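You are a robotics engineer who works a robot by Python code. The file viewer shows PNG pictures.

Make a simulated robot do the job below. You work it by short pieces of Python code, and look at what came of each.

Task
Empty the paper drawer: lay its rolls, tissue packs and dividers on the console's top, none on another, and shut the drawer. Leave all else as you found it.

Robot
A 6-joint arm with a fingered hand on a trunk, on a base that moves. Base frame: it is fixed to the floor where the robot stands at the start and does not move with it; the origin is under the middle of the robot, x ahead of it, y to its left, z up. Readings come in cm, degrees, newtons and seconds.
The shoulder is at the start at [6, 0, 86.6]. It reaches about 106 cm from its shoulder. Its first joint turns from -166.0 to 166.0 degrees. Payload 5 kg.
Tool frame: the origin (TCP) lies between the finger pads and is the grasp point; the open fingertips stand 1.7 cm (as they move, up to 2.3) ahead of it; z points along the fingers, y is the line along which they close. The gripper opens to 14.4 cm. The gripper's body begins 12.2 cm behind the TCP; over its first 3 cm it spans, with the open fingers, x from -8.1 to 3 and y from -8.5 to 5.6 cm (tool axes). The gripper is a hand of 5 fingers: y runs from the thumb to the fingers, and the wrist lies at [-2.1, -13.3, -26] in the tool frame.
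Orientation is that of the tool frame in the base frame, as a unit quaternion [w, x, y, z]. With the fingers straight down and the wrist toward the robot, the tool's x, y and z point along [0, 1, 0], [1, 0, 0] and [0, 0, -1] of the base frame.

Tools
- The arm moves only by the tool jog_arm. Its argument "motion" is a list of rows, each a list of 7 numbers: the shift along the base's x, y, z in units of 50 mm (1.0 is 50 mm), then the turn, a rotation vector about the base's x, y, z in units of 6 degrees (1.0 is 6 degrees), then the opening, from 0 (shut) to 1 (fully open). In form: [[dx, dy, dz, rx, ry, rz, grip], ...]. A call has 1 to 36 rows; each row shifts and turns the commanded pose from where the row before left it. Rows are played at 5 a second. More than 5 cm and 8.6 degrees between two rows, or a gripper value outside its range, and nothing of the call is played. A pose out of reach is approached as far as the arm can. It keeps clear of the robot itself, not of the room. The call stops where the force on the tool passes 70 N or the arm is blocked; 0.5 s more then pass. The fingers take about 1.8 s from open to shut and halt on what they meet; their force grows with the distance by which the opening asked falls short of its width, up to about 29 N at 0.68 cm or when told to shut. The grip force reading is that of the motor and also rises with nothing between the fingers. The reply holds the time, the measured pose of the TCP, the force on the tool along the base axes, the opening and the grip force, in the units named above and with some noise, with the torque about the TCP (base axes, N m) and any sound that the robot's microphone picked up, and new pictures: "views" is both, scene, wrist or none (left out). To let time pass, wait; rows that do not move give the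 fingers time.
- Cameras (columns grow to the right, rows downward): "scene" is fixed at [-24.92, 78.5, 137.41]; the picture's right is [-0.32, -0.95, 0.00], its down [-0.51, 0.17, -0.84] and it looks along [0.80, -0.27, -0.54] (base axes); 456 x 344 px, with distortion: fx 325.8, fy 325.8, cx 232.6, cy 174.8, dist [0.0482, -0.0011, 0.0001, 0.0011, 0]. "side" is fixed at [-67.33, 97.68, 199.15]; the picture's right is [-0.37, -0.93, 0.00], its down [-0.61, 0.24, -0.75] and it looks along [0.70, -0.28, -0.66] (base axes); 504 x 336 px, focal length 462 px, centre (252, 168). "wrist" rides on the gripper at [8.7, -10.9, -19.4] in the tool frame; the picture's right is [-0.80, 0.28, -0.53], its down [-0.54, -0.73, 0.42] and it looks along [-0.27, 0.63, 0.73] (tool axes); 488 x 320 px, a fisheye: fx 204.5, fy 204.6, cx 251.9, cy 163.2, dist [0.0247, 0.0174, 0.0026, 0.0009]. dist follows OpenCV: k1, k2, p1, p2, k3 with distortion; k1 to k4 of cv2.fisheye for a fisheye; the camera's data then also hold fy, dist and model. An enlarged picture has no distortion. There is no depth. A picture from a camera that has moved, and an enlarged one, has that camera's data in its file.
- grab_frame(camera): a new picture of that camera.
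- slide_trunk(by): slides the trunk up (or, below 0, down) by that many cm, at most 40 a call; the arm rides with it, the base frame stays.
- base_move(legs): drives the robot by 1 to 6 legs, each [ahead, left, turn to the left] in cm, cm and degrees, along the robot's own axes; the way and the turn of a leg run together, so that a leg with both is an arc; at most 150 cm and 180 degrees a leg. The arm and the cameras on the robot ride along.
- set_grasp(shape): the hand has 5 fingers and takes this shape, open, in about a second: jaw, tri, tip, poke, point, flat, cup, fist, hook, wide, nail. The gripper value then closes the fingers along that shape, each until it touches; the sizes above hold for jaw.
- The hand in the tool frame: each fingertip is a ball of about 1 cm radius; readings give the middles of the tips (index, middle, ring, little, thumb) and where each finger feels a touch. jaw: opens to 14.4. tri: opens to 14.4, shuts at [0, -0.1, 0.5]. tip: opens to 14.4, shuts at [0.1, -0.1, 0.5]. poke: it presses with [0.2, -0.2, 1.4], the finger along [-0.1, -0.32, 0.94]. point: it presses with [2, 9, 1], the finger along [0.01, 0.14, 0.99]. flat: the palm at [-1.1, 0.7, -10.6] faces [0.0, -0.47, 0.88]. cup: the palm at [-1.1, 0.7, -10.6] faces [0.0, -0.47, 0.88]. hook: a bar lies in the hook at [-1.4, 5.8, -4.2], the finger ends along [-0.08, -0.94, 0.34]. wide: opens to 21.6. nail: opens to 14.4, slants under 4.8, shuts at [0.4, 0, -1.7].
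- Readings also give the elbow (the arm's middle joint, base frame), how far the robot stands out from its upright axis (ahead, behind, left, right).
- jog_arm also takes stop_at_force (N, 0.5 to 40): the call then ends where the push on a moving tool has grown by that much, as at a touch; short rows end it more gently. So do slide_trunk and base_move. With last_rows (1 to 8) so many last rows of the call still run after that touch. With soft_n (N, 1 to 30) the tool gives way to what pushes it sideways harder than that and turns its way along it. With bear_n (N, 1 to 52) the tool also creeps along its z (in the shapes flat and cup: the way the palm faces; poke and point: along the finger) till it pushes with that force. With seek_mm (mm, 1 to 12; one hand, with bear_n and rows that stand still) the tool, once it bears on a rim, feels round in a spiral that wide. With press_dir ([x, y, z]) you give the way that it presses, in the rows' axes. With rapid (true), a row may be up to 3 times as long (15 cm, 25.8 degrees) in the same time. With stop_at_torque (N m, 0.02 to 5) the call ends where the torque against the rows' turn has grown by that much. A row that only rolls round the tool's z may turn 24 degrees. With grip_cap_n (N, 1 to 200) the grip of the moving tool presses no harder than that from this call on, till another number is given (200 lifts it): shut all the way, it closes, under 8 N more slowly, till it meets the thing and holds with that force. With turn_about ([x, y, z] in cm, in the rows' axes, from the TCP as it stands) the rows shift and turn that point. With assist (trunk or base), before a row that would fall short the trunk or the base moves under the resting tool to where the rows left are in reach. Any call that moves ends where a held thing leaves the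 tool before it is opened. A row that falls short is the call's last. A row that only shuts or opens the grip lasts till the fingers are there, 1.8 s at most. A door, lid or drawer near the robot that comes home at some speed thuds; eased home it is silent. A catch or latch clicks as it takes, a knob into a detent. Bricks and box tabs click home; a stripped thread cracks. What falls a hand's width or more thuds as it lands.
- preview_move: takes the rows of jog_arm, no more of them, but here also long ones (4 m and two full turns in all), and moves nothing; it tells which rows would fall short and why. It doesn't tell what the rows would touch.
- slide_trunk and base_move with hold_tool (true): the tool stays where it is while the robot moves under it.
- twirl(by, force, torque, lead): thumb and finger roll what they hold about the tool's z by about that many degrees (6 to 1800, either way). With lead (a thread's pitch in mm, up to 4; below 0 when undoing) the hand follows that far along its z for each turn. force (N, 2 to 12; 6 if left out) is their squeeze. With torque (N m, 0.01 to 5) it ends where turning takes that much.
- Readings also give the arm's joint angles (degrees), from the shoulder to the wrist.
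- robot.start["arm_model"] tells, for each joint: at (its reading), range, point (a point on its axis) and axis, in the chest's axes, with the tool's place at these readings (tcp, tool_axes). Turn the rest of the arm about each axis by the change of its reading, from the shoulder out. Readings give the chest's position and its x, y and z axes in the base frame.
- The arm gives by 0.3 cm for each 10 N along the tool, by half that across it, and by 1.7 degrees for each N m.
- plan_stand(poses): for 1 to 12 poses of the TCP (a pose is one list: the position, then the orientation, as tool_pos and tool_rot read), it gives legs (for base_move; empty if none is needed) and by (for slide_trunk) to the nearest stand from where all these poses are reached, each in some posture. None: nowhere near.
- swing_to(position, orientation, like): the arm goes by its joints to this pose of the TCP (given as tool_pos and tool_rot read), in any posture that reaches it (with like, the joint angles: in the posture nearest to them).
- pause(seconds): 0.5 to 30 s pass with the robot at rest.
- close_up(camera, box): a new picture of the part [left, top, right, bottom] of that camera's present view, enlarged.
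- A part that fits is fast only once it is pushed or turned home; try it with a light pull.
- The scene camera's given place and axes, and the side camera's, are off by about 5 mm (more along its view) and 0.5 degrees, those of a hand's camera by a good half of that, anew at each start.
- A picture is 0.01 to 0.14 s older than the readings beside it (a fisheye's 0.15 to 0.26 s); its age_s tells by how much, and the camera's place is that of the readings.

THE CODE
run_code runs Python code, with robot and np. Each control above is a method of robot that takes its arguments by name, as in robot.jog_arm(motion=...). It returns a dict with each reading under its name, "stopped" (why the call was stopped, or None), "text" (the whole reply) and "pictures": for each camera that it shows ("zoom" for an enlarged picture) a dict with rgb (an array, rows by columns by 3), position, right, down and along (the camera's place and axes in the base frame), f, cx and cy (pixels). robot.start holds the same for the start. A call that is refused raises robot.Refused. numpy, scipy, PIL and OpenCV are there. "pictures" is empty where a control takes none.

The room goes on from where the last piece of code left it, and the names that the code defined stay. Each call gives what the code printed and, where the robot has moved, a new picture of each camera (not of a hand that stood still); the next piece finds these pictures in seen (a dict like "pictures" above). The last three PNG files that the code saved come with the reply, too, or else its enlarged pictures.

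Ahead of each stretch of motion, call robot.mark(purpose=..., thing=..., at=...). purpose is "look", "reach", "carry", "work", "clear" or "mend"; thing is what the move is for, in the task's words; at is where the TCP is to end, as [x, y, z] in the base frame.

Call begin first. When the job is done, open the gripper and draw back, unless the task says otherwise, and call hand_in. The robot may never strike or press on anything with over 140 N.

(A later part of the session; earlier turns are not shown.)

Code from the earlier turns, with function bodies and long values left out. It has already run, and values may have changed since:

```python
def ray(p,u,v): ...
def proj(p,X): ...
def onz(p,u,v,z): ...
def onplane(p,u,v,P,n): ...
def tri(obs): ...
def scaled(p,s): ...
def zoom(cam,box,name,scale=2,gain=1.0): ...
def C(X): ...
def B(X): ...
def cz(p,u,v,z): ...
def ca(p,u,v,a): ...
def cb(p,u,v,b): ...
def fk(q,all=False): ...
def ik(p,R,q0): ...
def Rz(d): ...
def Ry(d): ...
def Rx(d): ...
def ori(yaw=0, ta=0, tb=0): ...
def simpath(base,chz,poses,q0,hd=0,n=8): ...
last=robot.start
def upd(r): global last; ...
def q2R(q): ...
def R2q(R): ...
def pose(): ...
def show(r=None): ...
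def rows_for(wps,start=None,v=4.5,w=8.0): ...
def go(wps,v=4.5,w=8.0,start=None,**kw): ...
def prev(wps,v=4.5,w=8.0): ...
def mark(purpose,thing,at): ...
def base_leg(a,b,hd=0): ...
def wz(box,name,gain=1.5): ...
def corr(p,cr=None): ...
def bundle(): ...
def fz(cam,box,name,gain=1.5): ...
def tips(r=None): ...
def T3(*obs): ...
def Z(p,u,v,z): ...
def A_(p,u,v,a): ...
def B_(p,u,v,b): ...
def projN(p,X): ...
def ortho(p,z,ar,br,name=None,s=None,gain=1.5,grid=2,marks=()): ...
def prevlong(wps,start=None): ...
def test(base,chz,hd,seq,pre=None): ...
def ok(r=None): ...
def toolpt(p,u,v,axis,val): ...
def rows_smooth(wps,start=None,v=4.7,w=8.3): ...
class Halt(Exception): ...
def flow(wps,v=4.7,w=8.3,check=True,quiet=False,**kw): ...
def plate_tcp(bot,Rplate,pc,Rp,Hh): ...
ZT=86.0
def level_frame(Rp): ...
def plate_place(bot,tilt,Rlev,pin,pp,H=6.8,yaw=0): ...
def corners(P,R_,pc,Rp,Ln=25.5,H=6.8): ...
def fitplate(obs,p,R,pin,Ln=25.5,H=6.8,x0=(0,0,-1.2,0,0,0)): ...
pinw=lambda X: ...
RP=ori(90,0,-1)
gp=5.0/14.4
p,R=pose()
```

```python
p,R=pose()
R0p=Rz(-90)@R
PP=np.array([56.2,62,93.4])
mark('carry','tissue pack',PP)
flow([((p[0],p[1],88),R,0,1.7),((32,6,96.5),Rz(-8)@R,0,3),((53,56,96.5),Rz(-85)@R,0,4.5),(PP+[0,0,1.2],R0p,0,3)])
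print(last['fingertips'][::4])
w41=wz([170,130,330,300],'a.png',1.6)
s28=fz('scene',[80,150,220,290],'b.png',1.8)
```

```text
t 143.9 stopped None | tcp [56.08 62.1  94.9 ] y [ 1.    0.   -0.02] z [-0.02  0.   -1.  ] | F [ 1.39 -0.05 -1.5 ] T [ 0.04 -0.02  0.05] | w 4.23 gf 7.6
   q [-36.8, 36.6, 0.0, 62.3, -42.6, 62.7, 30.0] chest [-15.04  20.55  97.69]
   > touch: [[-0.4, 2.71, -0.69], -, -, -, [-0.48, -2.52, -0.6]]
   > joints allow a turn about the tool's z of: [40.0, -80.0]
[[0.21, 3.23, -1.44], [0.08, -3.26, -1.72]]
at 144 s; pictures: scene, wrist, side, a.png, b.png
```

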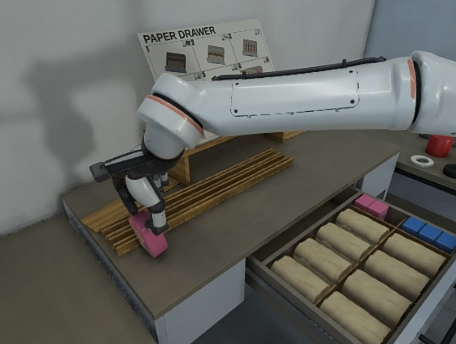

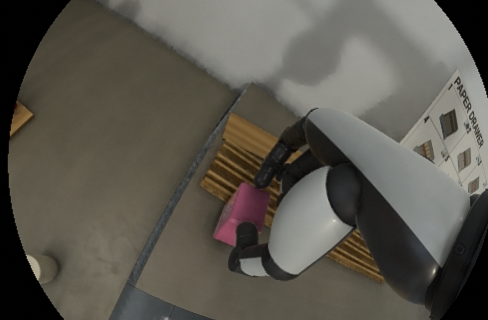

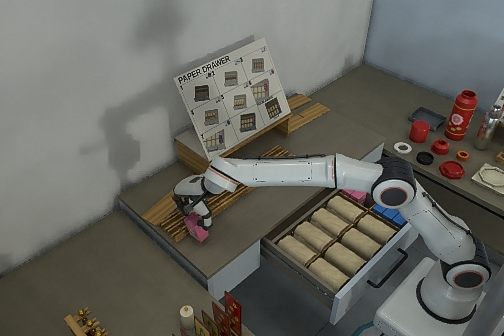

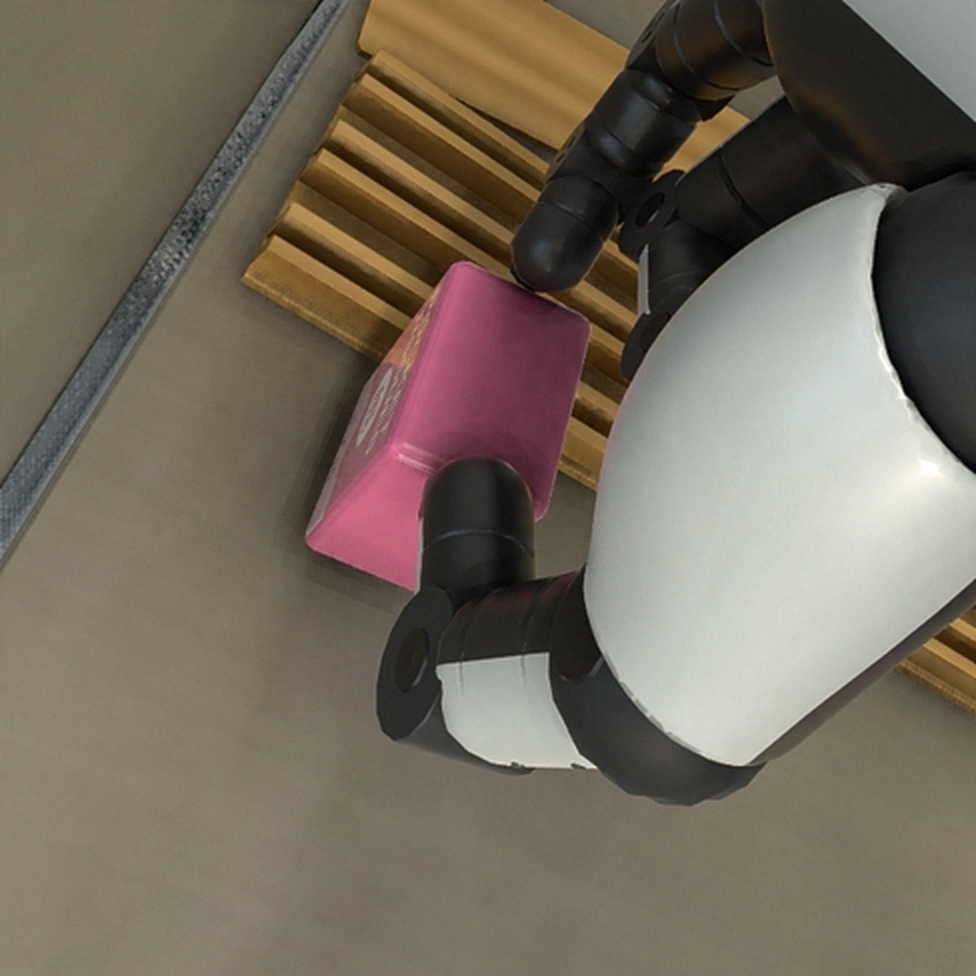

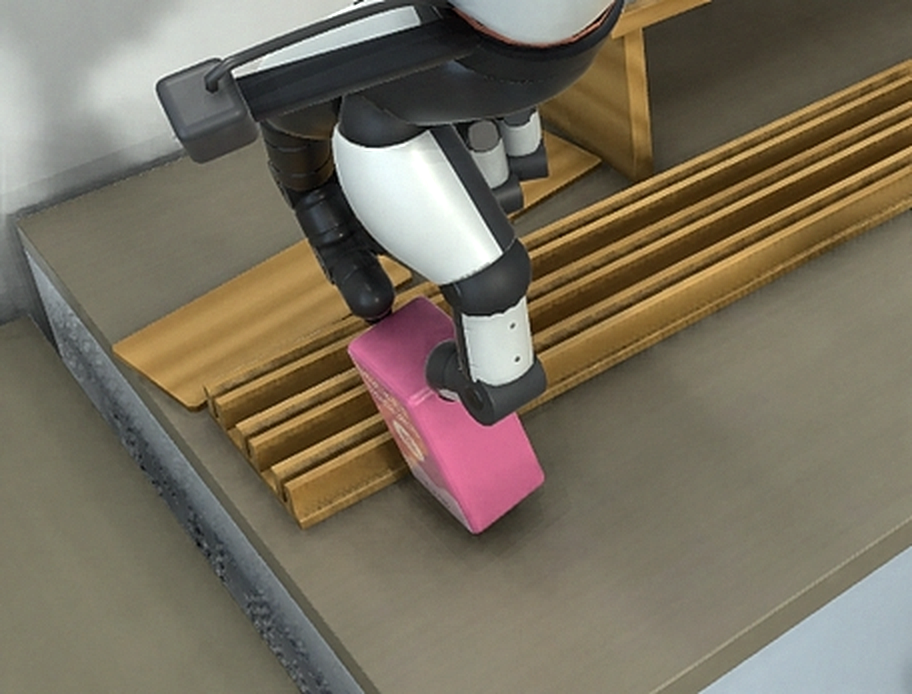

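```python
for nm,o in dict(topFL=[(w41,457,262),(s28,348,347)],topFR=[(w41,591,318),(s28,420,296)],topNL=[(w41,394,449),(s28,410,404)],botNL=[(w41,305,543),(s28,475,535)]).items(): print(nm,T3(*o))
d28=fz('side',[165,190,235,255],'a.png',1.8)
```

```text
topFL (array([57.94, 63.96, 95.42]), [0.09, 0.09])
topFR (array([58.45, 60.42, 95.79]), [0.07, 0.07])
topNL (array([53.35, 63.7 , 95.39]), [0.06, 0.06])
botNL (array([53.11, 62.2 , 87.52]), [0.06, 0.06])
at 144 s; pictures: a.png
```

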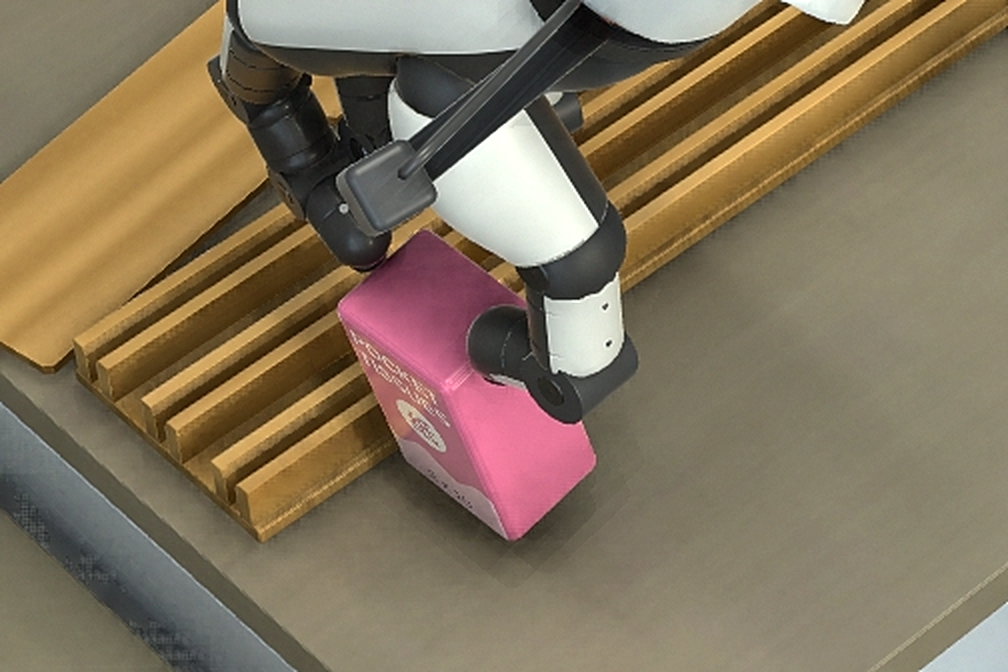

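```python
p,R=pose(); R1=Rx(9)@R
go([((56.3,62,94.0),R1,0,0.5)],w=5)
go([((56.3,62,92.9),R1,0,0.3)],stop_at_force=2)
p,R=pose(); go_=5.9/14.4
mark('clear','tissue pack',p+[0,0,4])
go([(p+[0,0,0.15],R,go_),(p+[0,0,0.7],R,go_),(p+[0,0,1.6],R,go_),(p+[0,0,4],R,go_)])
s29=fz('scene',[80,150,220,290],'b.png',1.8)
w42=wz([170,130,330,300],'a.png',1.6)
```

```text
t 144.8 stopped None | tcp [56.24 61.9  93.83] y [ 1.    0.01 -0.02] z [-0.02  0.15 -0.99] | F [-0.3   0.56 -0.1 ] T [ 0.01 -0.05 -0.03] | w 4.23 gf 7.8
   q [-33.7, 32.6, 0.0, 70.7, -31.8, 50.2, 32.8] chest [-15.04  20.53  97.69]
   > touch: [[-0.37, 2.64, -0.63], -, -, -, [-0.47, -2.48, -0.61]]
   > joints allow a turn about the tool's z of: [50.0, -90.0]
t 145.8 stopped stopped in row 2: the force on the tool changed by as much as was asked; the commanded pose now lies on the row's line, as far along as the tool got | tcp [56.33 61.97 93.74] y [ 1.    0.01 -0.02] z [-0.02  0.15 -0.99] | F [-0.03 -0.32 -1.  ] T [ 0.03 -0.02  0.03] | w 4.24 gf 7.9
   q [-33.7, 32.7, 0.0, 70.7, -31.8, 50.1, 33.0] chest [-15.04  20.53  97.68]
   > touch: [[-0.43, 2.56, -0.66], -, -, -, [-0.49, -2.64, -0.61]]
   > joints allow a turn about the tool's z of: [50.0, -90.0]
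   > stopped in row 2: the force on the tool changed by as much as was asked; the commanded pose now lies on the row's line, as far along as the tool got
t 147.1 stopped None | tcp [56.29 62.19 97.76] y [ 1.    0.01 -0.02] z [-0.02  0.15 -0.99] | F [ 0.33 -0.25 -0.3 ] T [0.   0.01 0.02] | w 5.81 gf 0.0
   q [-33.9, 32.1, 0.0, 66.1, -32.1, 56.1, 29.3] chest [-15.04  20.53  97.68]
   > joints allow a turn about the tool's z of: [40.0, -90.0]
at 147 s; pictures: scene, wrist, side, b.png, a.png
```

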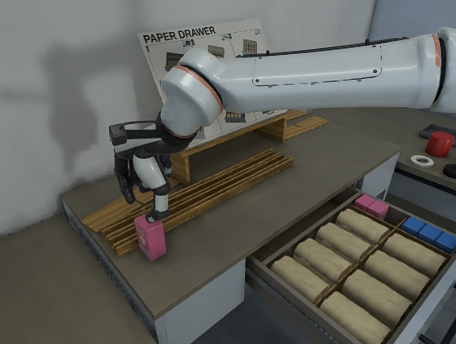

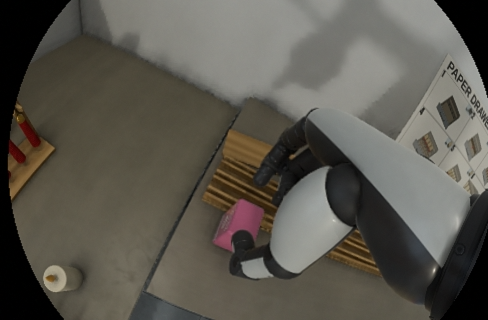

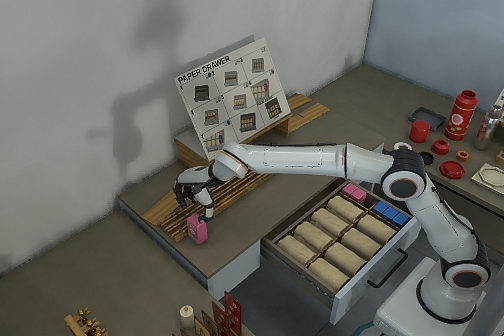

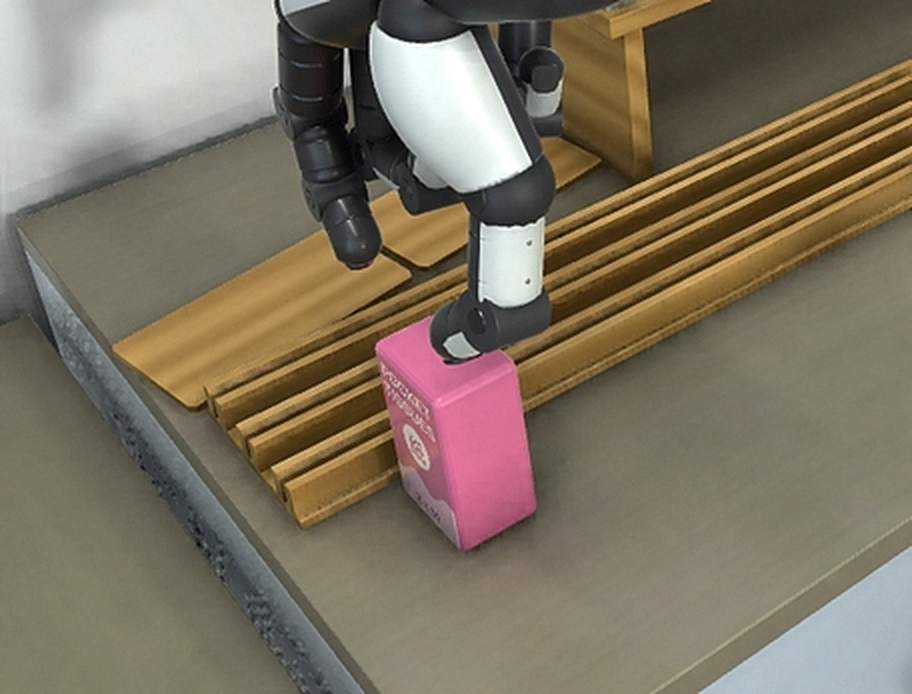

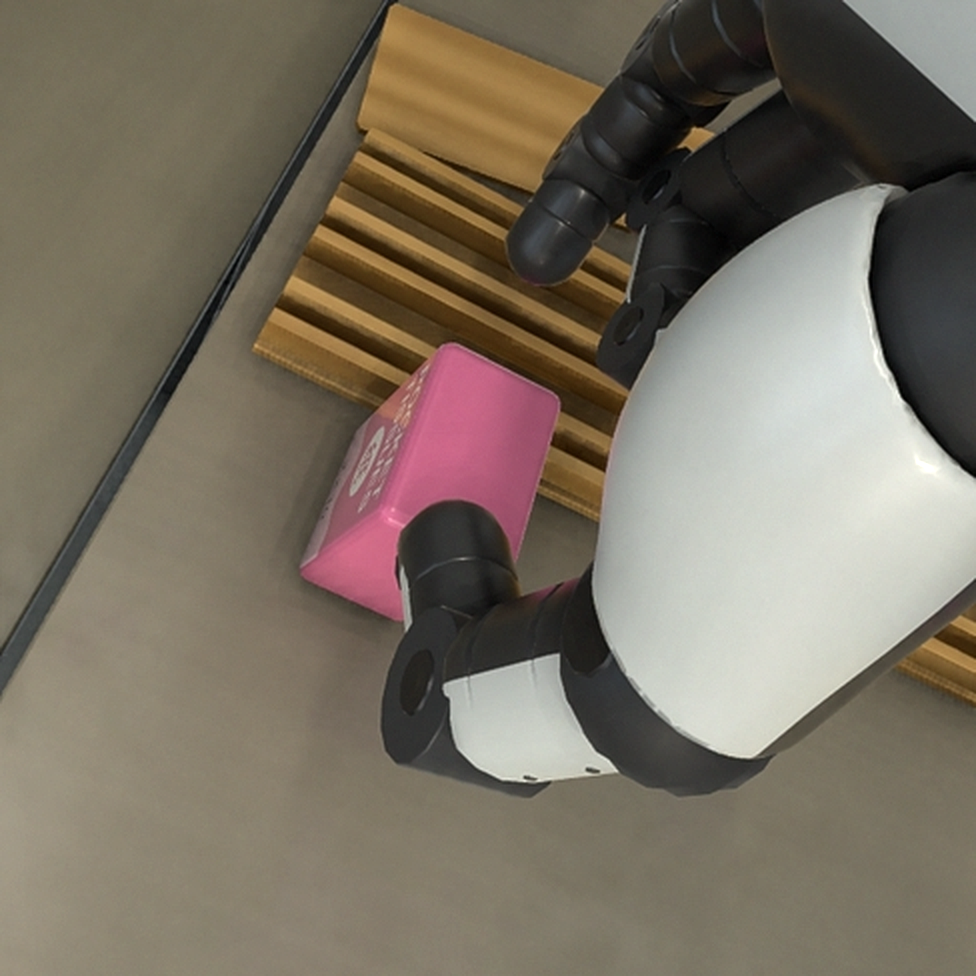

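```python
print('pack1',Z(s29,466,549,ZT),Z(s29,538,515,ZT),Z(w42,299,577,ZT))
gp=5.35/14.4
RQ=ori(-90,9,-4)
mark('reach','tissue pack',[34.5,2.95,80])
flow([((47,45,97.5),ori(-30,3),gp),((36,8,90),ori(-85,8,-4),gp),((34.5,2.95,85),RQ,gp),((34.5,2.95,82.2),RQ,gp,2)])
print(last['fingertips'][::4])
w43=wz([190,150,300,280],'a.png',1.6)
ortho(w43,80.9,(27,43),(-5,11),'b.png',grid=1);
```

```text
pack1 [54.07 62.23 86.  ] [53.72 58.96 86.  ] [53.64 62.45 86.  ]
t 152.1 stopped None | tcp [34.71  2.68 82.21] y [ 0.   -1.    0.07] z [ 0.16 -0.07 -0.98] | F [-0.28 -0.64 -0.3 ] T [0.02 0.04 0.  ] | w 5.38 gf 0.0
   q [4.3, 2.8, 0.0, 132.0, -73.4, 57.5, 114.4] chest [-15.15  20.53  97.67]
   > joints allow a turn about the tool's z of: [150.0, -50.0]
[[0.12, 3.71, -1.15], [0.07, -3.78, -1.23]]
at 152 s; pictures: scene, wrist, side, a.png, b.png
```

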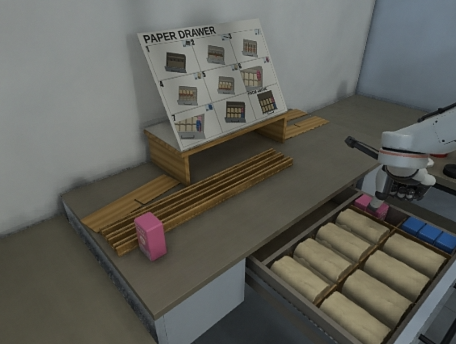

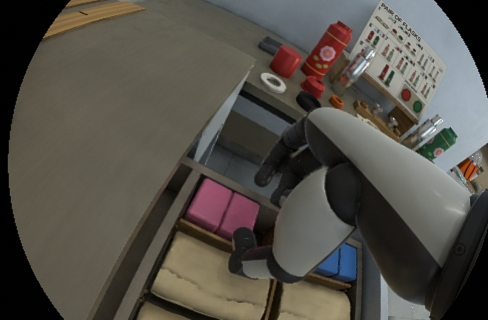

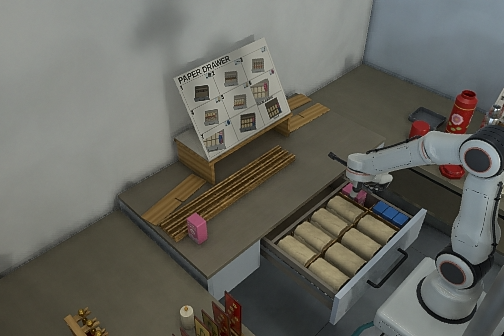

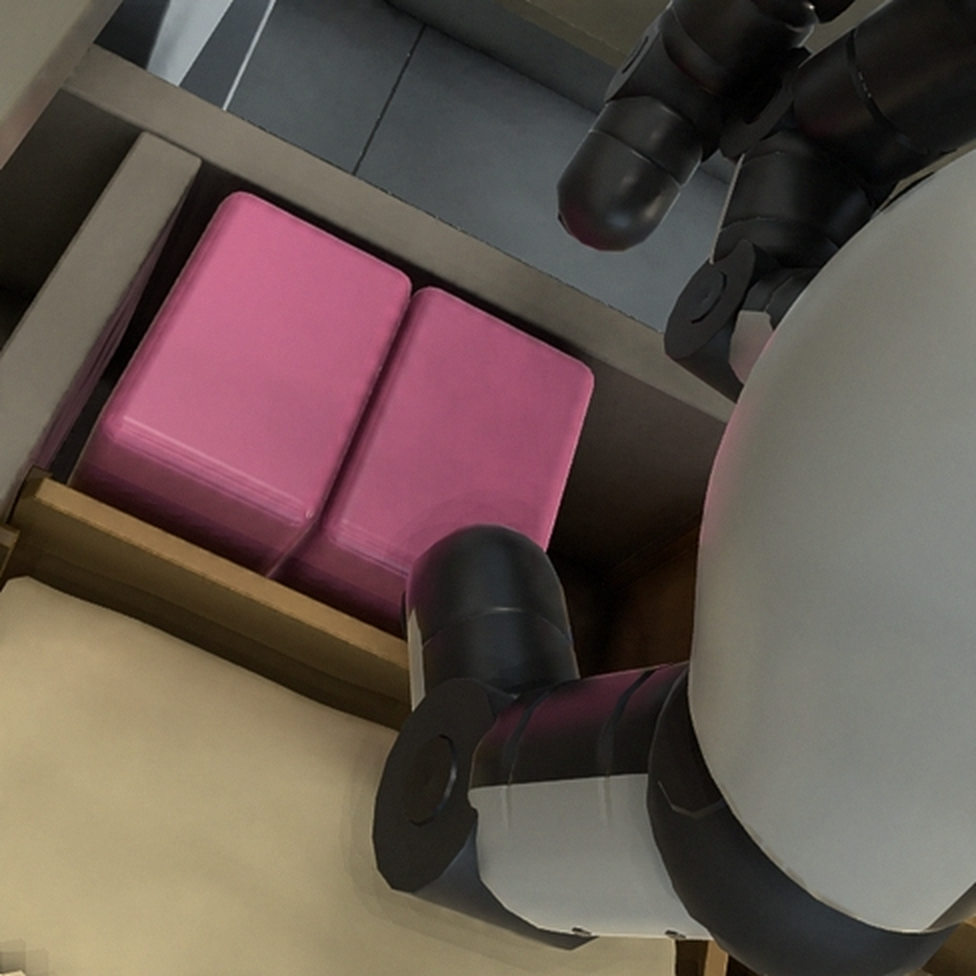

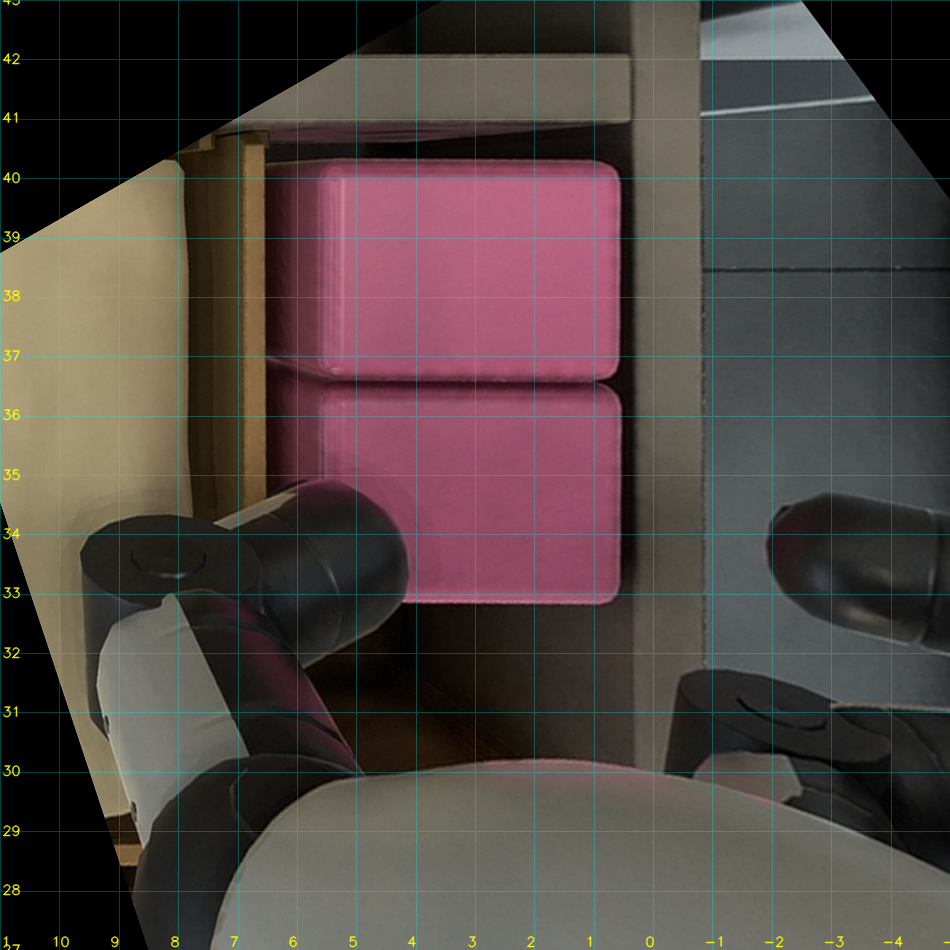

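```python
def nailpinch(a,b,R):
    gp=5.35/14.4; g5=4.95/14.4
    go([((a,b,81.3),R,gp,0.9),((a,b,79.8),R,gp,0.3)],stop_at_force=5)
    p,_=pose()
    if p[2]>80.9: raise Halt('high touch')
    go([((a,b,p[2]-0.2),R,g5),((a,b,p[2]-0.5),R,g5)])
    go([(None,None,g5)]*3+[(None,None,0)]*2,grip_cap_n=8,bear_n=4.5)
    print(last['fingertips'][::4],[C(t) for t in tips()][::4])
    p,_=pose()
    go([((a,b,p[2]+0.6),R,0,0.3),((a,b,p[2]+3.4),R,0,0.95)])
    print(last['fingertips'][::4])
    return p
pg=nailpinch(34.75,2.97,RQ)
w44=wz([190,150,300,280],'a.png',1.6)
s30=fz('scene',[335,160,425,240],'b.png',1.8)
```

```text
t 154.3 stopped stopped in row 7: the force on the tool changed by as much as was asked; the commanded pose now lies on the row's line, as far along as the tool got | tcp [34.65  2.89 80.24] y [ 0.   -1.    0.08] z [ 0.16 -0.07 -0.98] | F [ 1.35 -0.14  1.8 ] T [-0.09  0.    0.03] | w 5.35 gf 0.0
   q [3.5, 5.6, 0.0, 132.5, -75.6, 56.6, 118.8] chest [-15.15  20.53  97.67]
   > touch: [[-0.62, 3.19, -0.1], -, -, -, -]
   > joints allow a turn about the tool's z of: [150.0, -50.0]
   > stopped in row 7: the force on the tool changed by as much as was asked; the commanded pose now lies on the row's line, as far along as the tool got
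t 155.1 stopped None | tcp [34.72  3.03 79.91] y [-0.01 -1.    0.07] z [ 0.16 -0.07 -0.98] | F [ 0.01 -0.22  4.5 ] T [-0.16 -0.01  0.02] | w 5.06 gf 5.4
   q [3.5, 6.2, 0.0, 132.2, -75.1, 56.4, 119.2] chest [-15.16  20.53  97.67]
   > touch: [[0.4, 2.77, -0.63], -, -, -, [0.07, -2.63, -1.36]]
   > joints allow a turn about the tool's z of: [140.0, -50.0]
t 156.4 stopped None | tcp [34.8   3.07 79.79] y [-0.01 -1.    0.07] z [ 0.16 -0.07 -0.98] | F [-1.47 -0.13  4.3 ] T [-0.18 -0.02 -0.03] | w 4.97 gf 4.8
   q [3.5, 6.5, 0.0, 132.2, -75.2, 56.4, 119.5] chest [-15.17  20.54  97.67]
   > mean force: [-0.44, -0.43, 3.98]
   > touch: [[0.41, 2.83, -0.82], -, -, -, [0.02, -2.57, -1.56]]
   > joints allow a turn about the tool's z of: [140.0, -50.0]
[[0.22, 3.36, -1.44], [0.11, -3.49, -1.59]] [array([34.77, -0.18, 81.48]), array([34.68,  6.66, 81.13])]
t 158.0 stopped None | tcp [34.55  3.02 83.02] y [ 0.   -1.    0.07] z [ 0.16 -0.07 -0.99] | F [-0.68 -0.58 -0.2 ] T [-0.05 -0.01  0.03] | w 4.3 gf 7.9
   q [3.7, 2.2, 0.0, 131.4, -72.5, 59.0, 112.5] chest [-15.15  20.52  97.66]
   > touch: [[-0.37, 2.68, -0.68], -, -, -, [-0.08, -2.45, -1.1]]
   > joints allow a turn about the tool's z of: [150.0, -60.0]
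[[0.16, 3.3, -1.69], [0.2, -3.37, -1.67]]
at 158 s; pictures: scene, wrist, side, a.png, b.png
```

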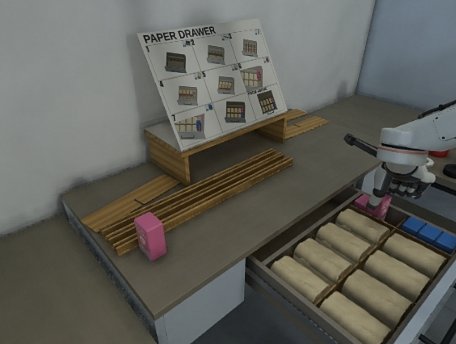

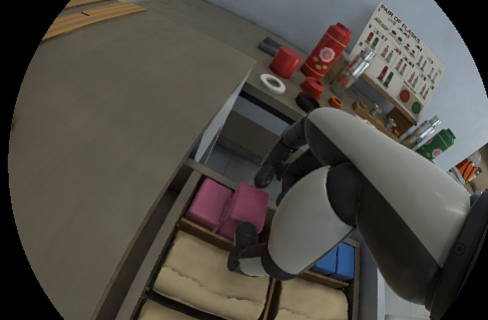

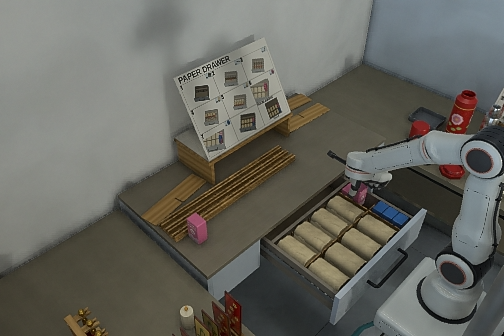

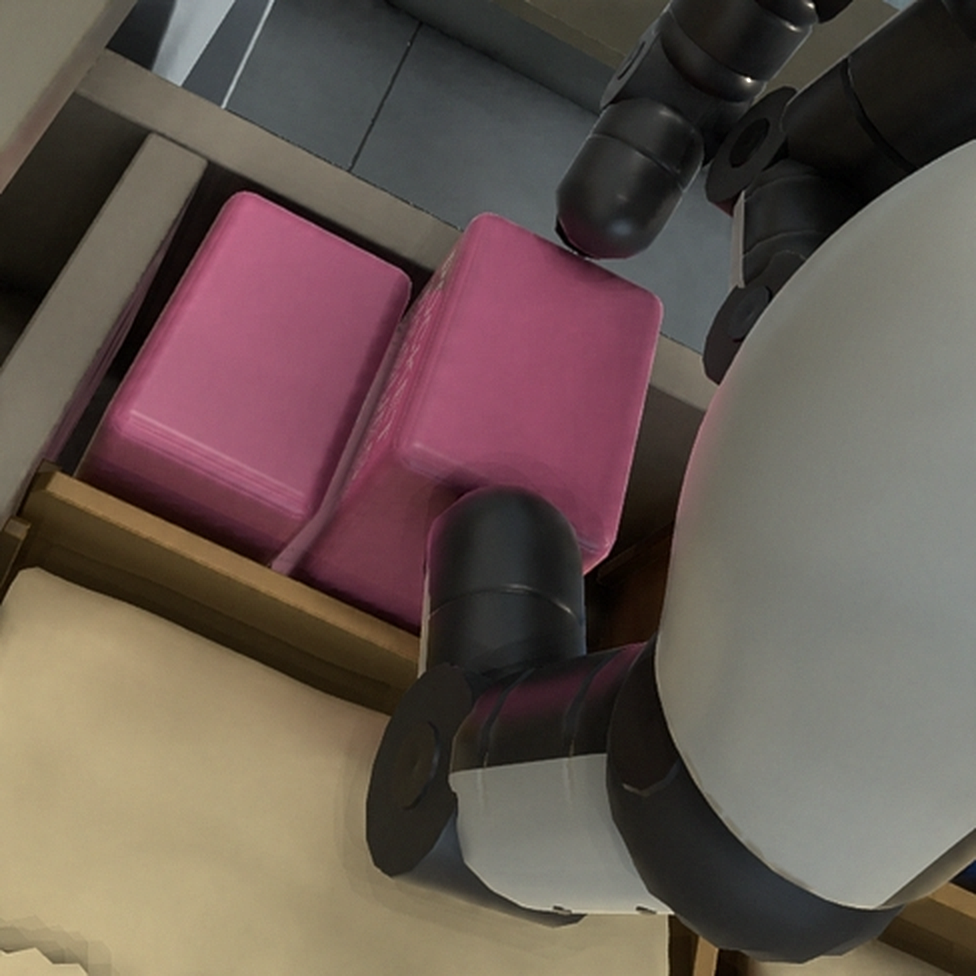

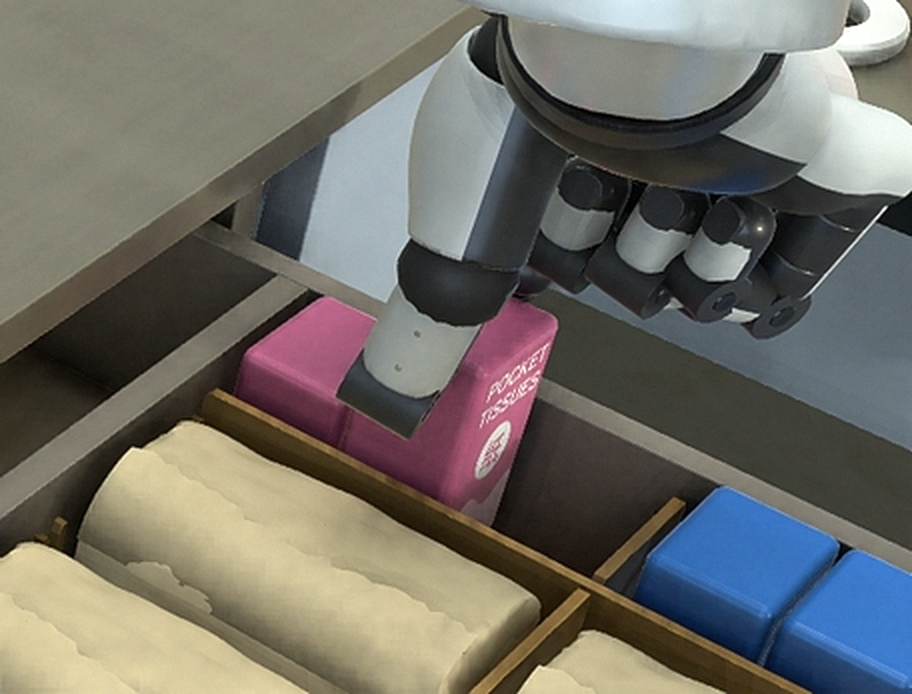

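```python
def carrypack(bt,turn,at=56.3):
    p,R=pose(); Rf=Rz(turn)@R
    PP=np.array([at,bt,93.5])
    mark('carry','tissue pack',PP)
    flow([((p[0],p[1],88),R,0,2.0),((p[0]+0.5,p[1]+2,96.3),Rz(turn*0.1)@R,0,3.3),((at-2,bt-6,96.3),Rz(turn*0.95)@R,0,4.5),(PP+[0,0,1.3],Rf,0,3)])
    print(last['fingertips'][::4])
    return Rf
Rf=carrypack(55.0,90)
w45=wz([170,130,330,300],'a.png',1.6)
s31=fz('scene',[110,160,230,280],'b.png',1.8)
```

```text
t 163.5 stopped None | tcp [56.46 54.93 94.91] y [1.   0.   0.07] z [ 0.07  0.15 -0.99] | F [ 0.45 -0.74  0.  ] T [ 0.01 -0.01 -0.02] | w 4.3 gf 8.0
   q [-29.1, 23.5, 0.0, 84.7, -32.5, 38.9, 36.2] chest [-15.18  20.58  97.55]
   > touch: [[-0.32, 2.67, -0.66], -, -, -, [-0.03, -2.49, -1.15]]
   > joints allow a turn about the tool's z of: [70.0, -10.0]
[[0.16, 3.3, -1.69], [0.2, -3.37, -1.67]]
at 164 s; pictures: scene, wrist, side, a.png, b.png
```

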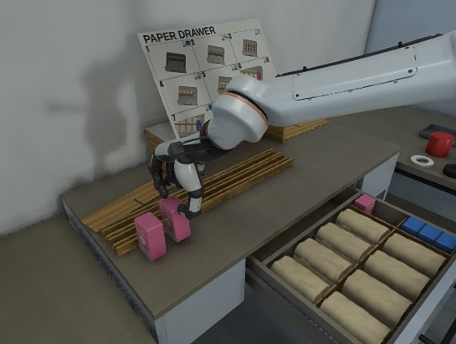

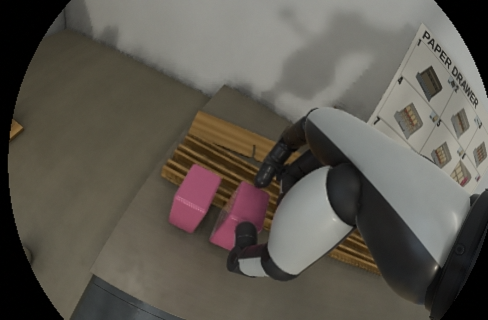

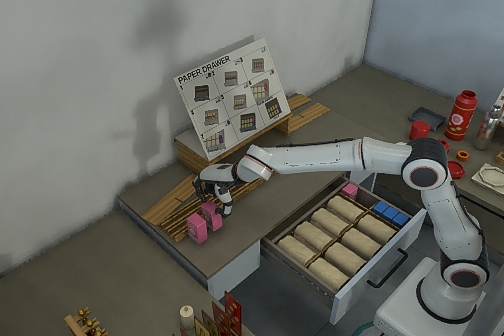

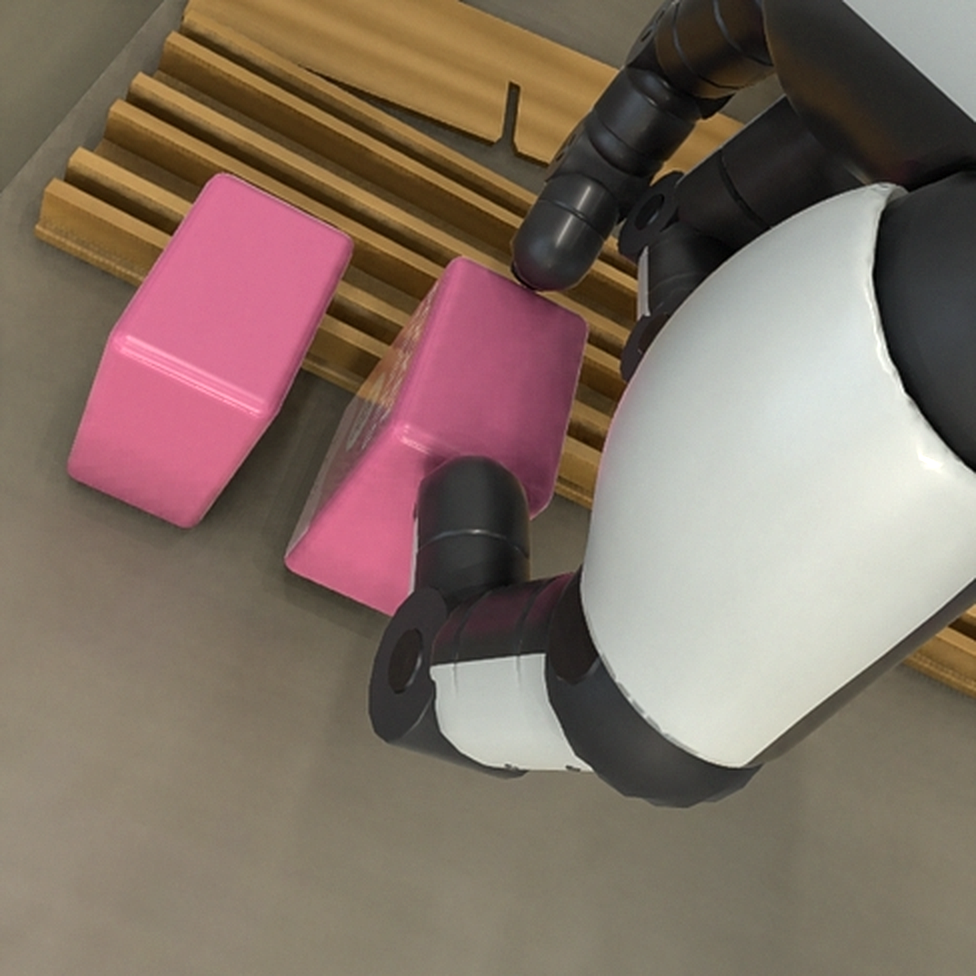

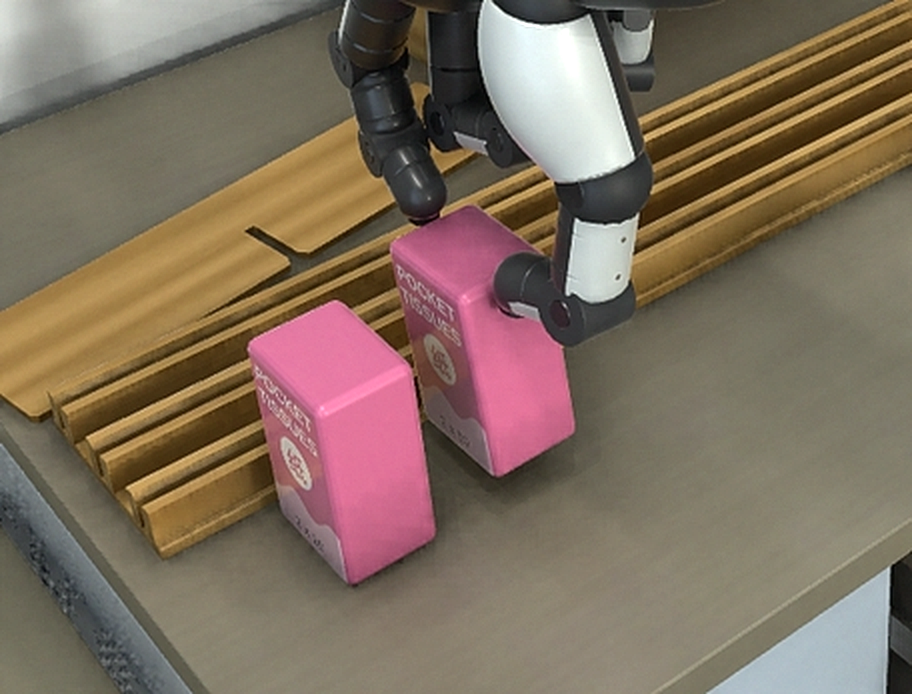

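```python
print(T3((w45,284,566),(s31,497,478)),T3((w45,403,432),(s31,463,298)))
def setpack():
    p,R=pose()
    go([((p[0],p[1],92.9),R,0,0.35)],stop_at_force=2)
    p,R=pose(); go_=5.9/14.4
    mark('clear','tissue pack',p+[0,0,4])
    return [(p+[0,0,0.15],R,go_),(p+[0,0,0.7],R,go_),(p+[0,0,1.6],R,go_),(p+[0,0,4],R,go_)]
go(setpack())
gp=5.35/14.4
mark('reach','tissue pack',[38.5,2.97,80])
flow([((47,40,97.5),ori(-30,3),gp),((39,8,91),ori(-85,8,-4),gp),((38.5,2.97,85),RQ,gp),((38.5,2.97,82.2),RQ,gp,2)])
w46=wz([190,150,300,280],'a.png',1.6)
ortho(w46,80.9,(30,46),(-5,11),'b.png',grid=1);
```

```text
(array([53.21, 56.48, 87.99]), [0.0, 0.0]) (array([53.79, 56.57, 96.12]), [0.03, 0.03])
t 165.2 stopped stopped in row 6: the force on the tool changed by as much as was asked; the commanded pose now lies on the row's line, as far along as the tool got | tcp [56.57 54.93 93.33] y [1.   0.   0.07] z [ 0.07  0.15 -0.99] | F [ 0.76 -0.    0.  ] T [ 0.02 -0.01 -0.01] | w 4.36 gf 8.3
   q [-29.2, 24.1, 0.0, 85.8, -33.1, 37.2, 38.0] chest [-15.17  20.59  97.54]
   > touch: [[-0.4, 2.64, -0.79], -, -, -, [0.03, -2.56, -1.2]]
   > joints allow a turn about the tool's z of: [70.0, -10.0]
   > stopped in row 6: the force on the tool changed by as much as was asked; the commanded pose now lies on the row's line, as far along as the tool got
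t 166.5 stopped None | tcp [56.44 55.05 97.58] y [1.   0.   0.07] z [ 0.07  0.15 -0.99] | F [-0.55 -0.53 -0.1 ] T [ 0.05 -0.02  0.01] | w 5.81 gf 0.1
   q [-29.3, 22.8, 0.0, 82.0, -31.9, 42.8, 33.2] chest [-15.17  20.59  97.54]
   > joints allow a turn about the tool's z of: [70.0, -100.0]
t 171.0 stopped None | tcp [38.49  2.69 82.06] y [ 0.   -1.    0.07] z [ 0.15 -0.07 -0.99] | F [-0.54  0.77 -0.2 ] T [0.02 0.   0.03] | w 5.42 gf 0.0
   q [3.5, 8.5, 0.0, 125.1, -72.7, 59.4, 112.6] chest [-15.21  20.4   97.68]
   > joints allow a turn about the tool's z of: [140.0, -60.0]
at 171 s; pictures: scene, wrist, side, a.png, b.png
```

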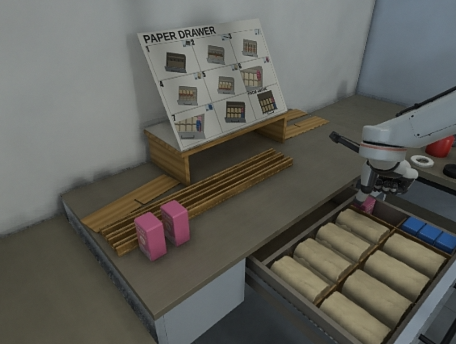

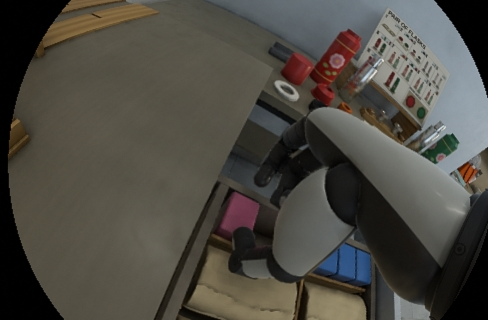

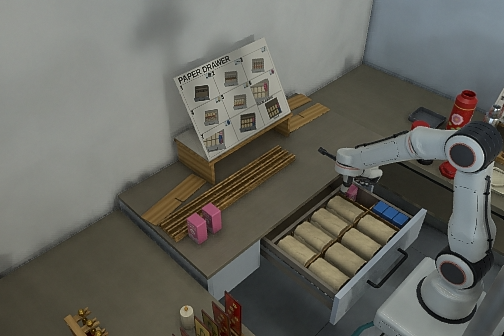

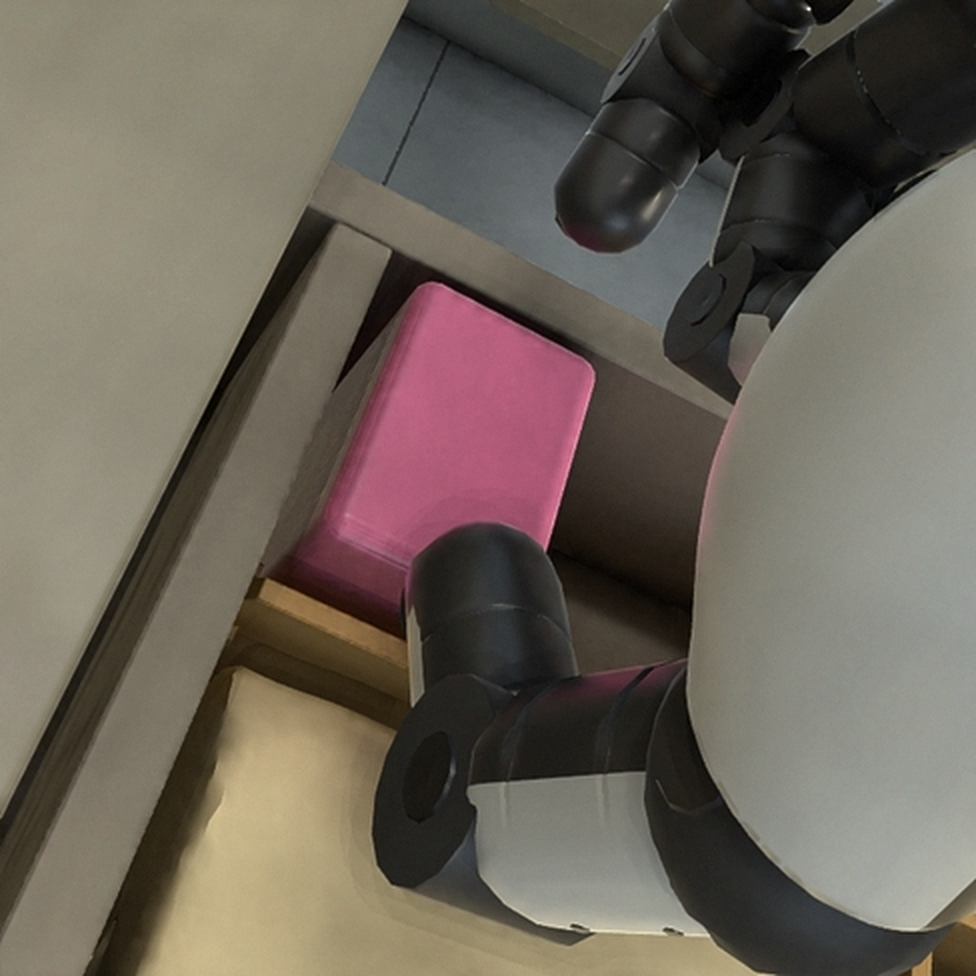

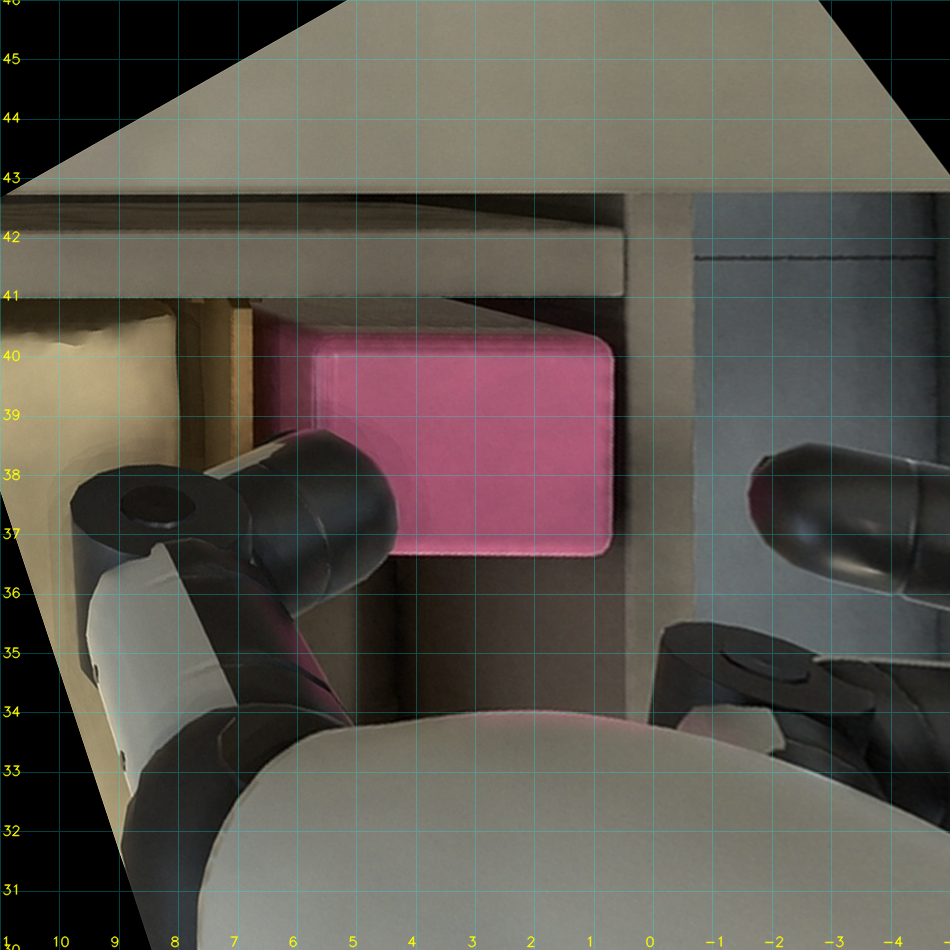

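```python
def held(lo=3.9,hi=5.3):
    return ok() and lo<last['gripper_width']<hi and last['grasp_force']>3
pg=nailpinch(38.55,3.03,RQ)
if held():
    Rf=carrypack(49.3,90,56.6)
w47=wz([170,130,330,300],'a.png',1.6)
s32=fz('scene',[120,150,240,270],'b.png',1.8)
```

```text
t 173.1 stopped stopped in row 6: the force on the tool changed by as much as was asked; the commanded pose now lies on the row's line, as far along as the tool got | tcp [38.59  3.13 80.36] y [ 0.   -1.    0.07] z [ 0.16 -0.07 -0.98] | F [ 0.96 -0.3   2.4 ] T [-0.08  0.01 -0.01] | w 5.4 gf 0.1
   q [3.1, 10.6, 0.0, 125.7, -73.8, 57.5, 116.3] chest [-15.22  20.41  97.68]
   > touch: [[-0.62, 3.26, -0.19], -, -, -, -]
   > joints allow a turn about the tool's z of: [140.0, -50.0]
   > stopped in row 6: the force on the tool changed by as much as was asked; the commanded pose now lies on the row's line, as far along as the tool got
t 174.0 stopped None | tcp [38.53  2.99 79.83] y [-0.01 -1.    0.07] z [ 0.16 -0.07 -0.98] | F [-0.04  1.43  3.3 ] T [-0.11 -0.01  0.01] | w 5.04 gf 5.2
   q [3.1, 11.2, 0.0, 125.8, -74.3, 57.6, 117.5] chest [-15.23  20.41  97.68]
   > touch: [[0.29, 2.79, -0.65], -, -, -, [0.06, -2.58, -1.29]]
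   > joints allow a turn about the tool's z of: [140.0, -50.0]
t 175.4 stopped None | tcp [38.51  3.1  79.81] y [-0.01 -1.    0.07] z [ 0.16 -0.07 -0.98] | F [-0.01  0.98  4.1 ] T [-0.05 -0.03  0.  ] | w 4.95 gf 5.3
   q [3.1, 11.4, 0.0, 125.7, -74.4, 57.5, 117.7] chest [-15.23  20.41  97.68]
   > mean force: [-0.67, 0.18, 3.03]
   > touch: [[0.31, 2.73, -0.93], -, -, -, [0.16, -2.5, -1.49]]
   > joints allow a turn about the tool's z of: [140.0, -50.0]
[[0.23, 3.27, -1.51], [0.0, -3.6, -1.64]] [array([38.47, -0.05, 81.57]), array([38.28,  6.81, 81.16])]
t 177.0 stopped None | tcp [38.63  2.91 83.01] y [ 0.   -1.    0.06] z [ 0.15 -0.06 -0.99] | F [ 0.64 -0.28 -0.7 ] T [-0.02  0.04  0.01] | w 4.22 gf 8.4
   q [3.5, 7.9, 0.0, 124.2, -71.4, 60.2, 110.3] chest [-15.21  20.4   97.67]
   > touch: [[-0.41, 2.59, -0.62], -, -, -, [-0.28, -2.67, -0.77]]
   > joints allow a turn about the tool's z of: [150.0, -60.0]
[[0.17, 3.15, -1.48], [0.15, -3.29, -1.66]]
t 181.7 stopped None | tcp [56.65 49.38 94.68] y [1.   0.   0.06] z [ 0.06  0.15 -0.99] | F [-0.12  0.49 -0.2 ] T [-0.02 -0.   -0.01] | w 4.19 gf 7.2
   q [-24.1, 20.2, 0.0, 89.6, -26.7, 35.7, 29.3] chest [-15.08  20.46  97.53]
   > touch: [[-0.39, 2.7, -0.6], -, -, -, [-0.42, -2.5, -0.57]]
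   > joints allow a turn about the tool's z of: [80.0, -10.0]
[[0.19, 3.29, -1.5], [0.14, -3.31, -1.66]]
at 182 s; pictures: scene, wrist, side, a.png, b.png
```

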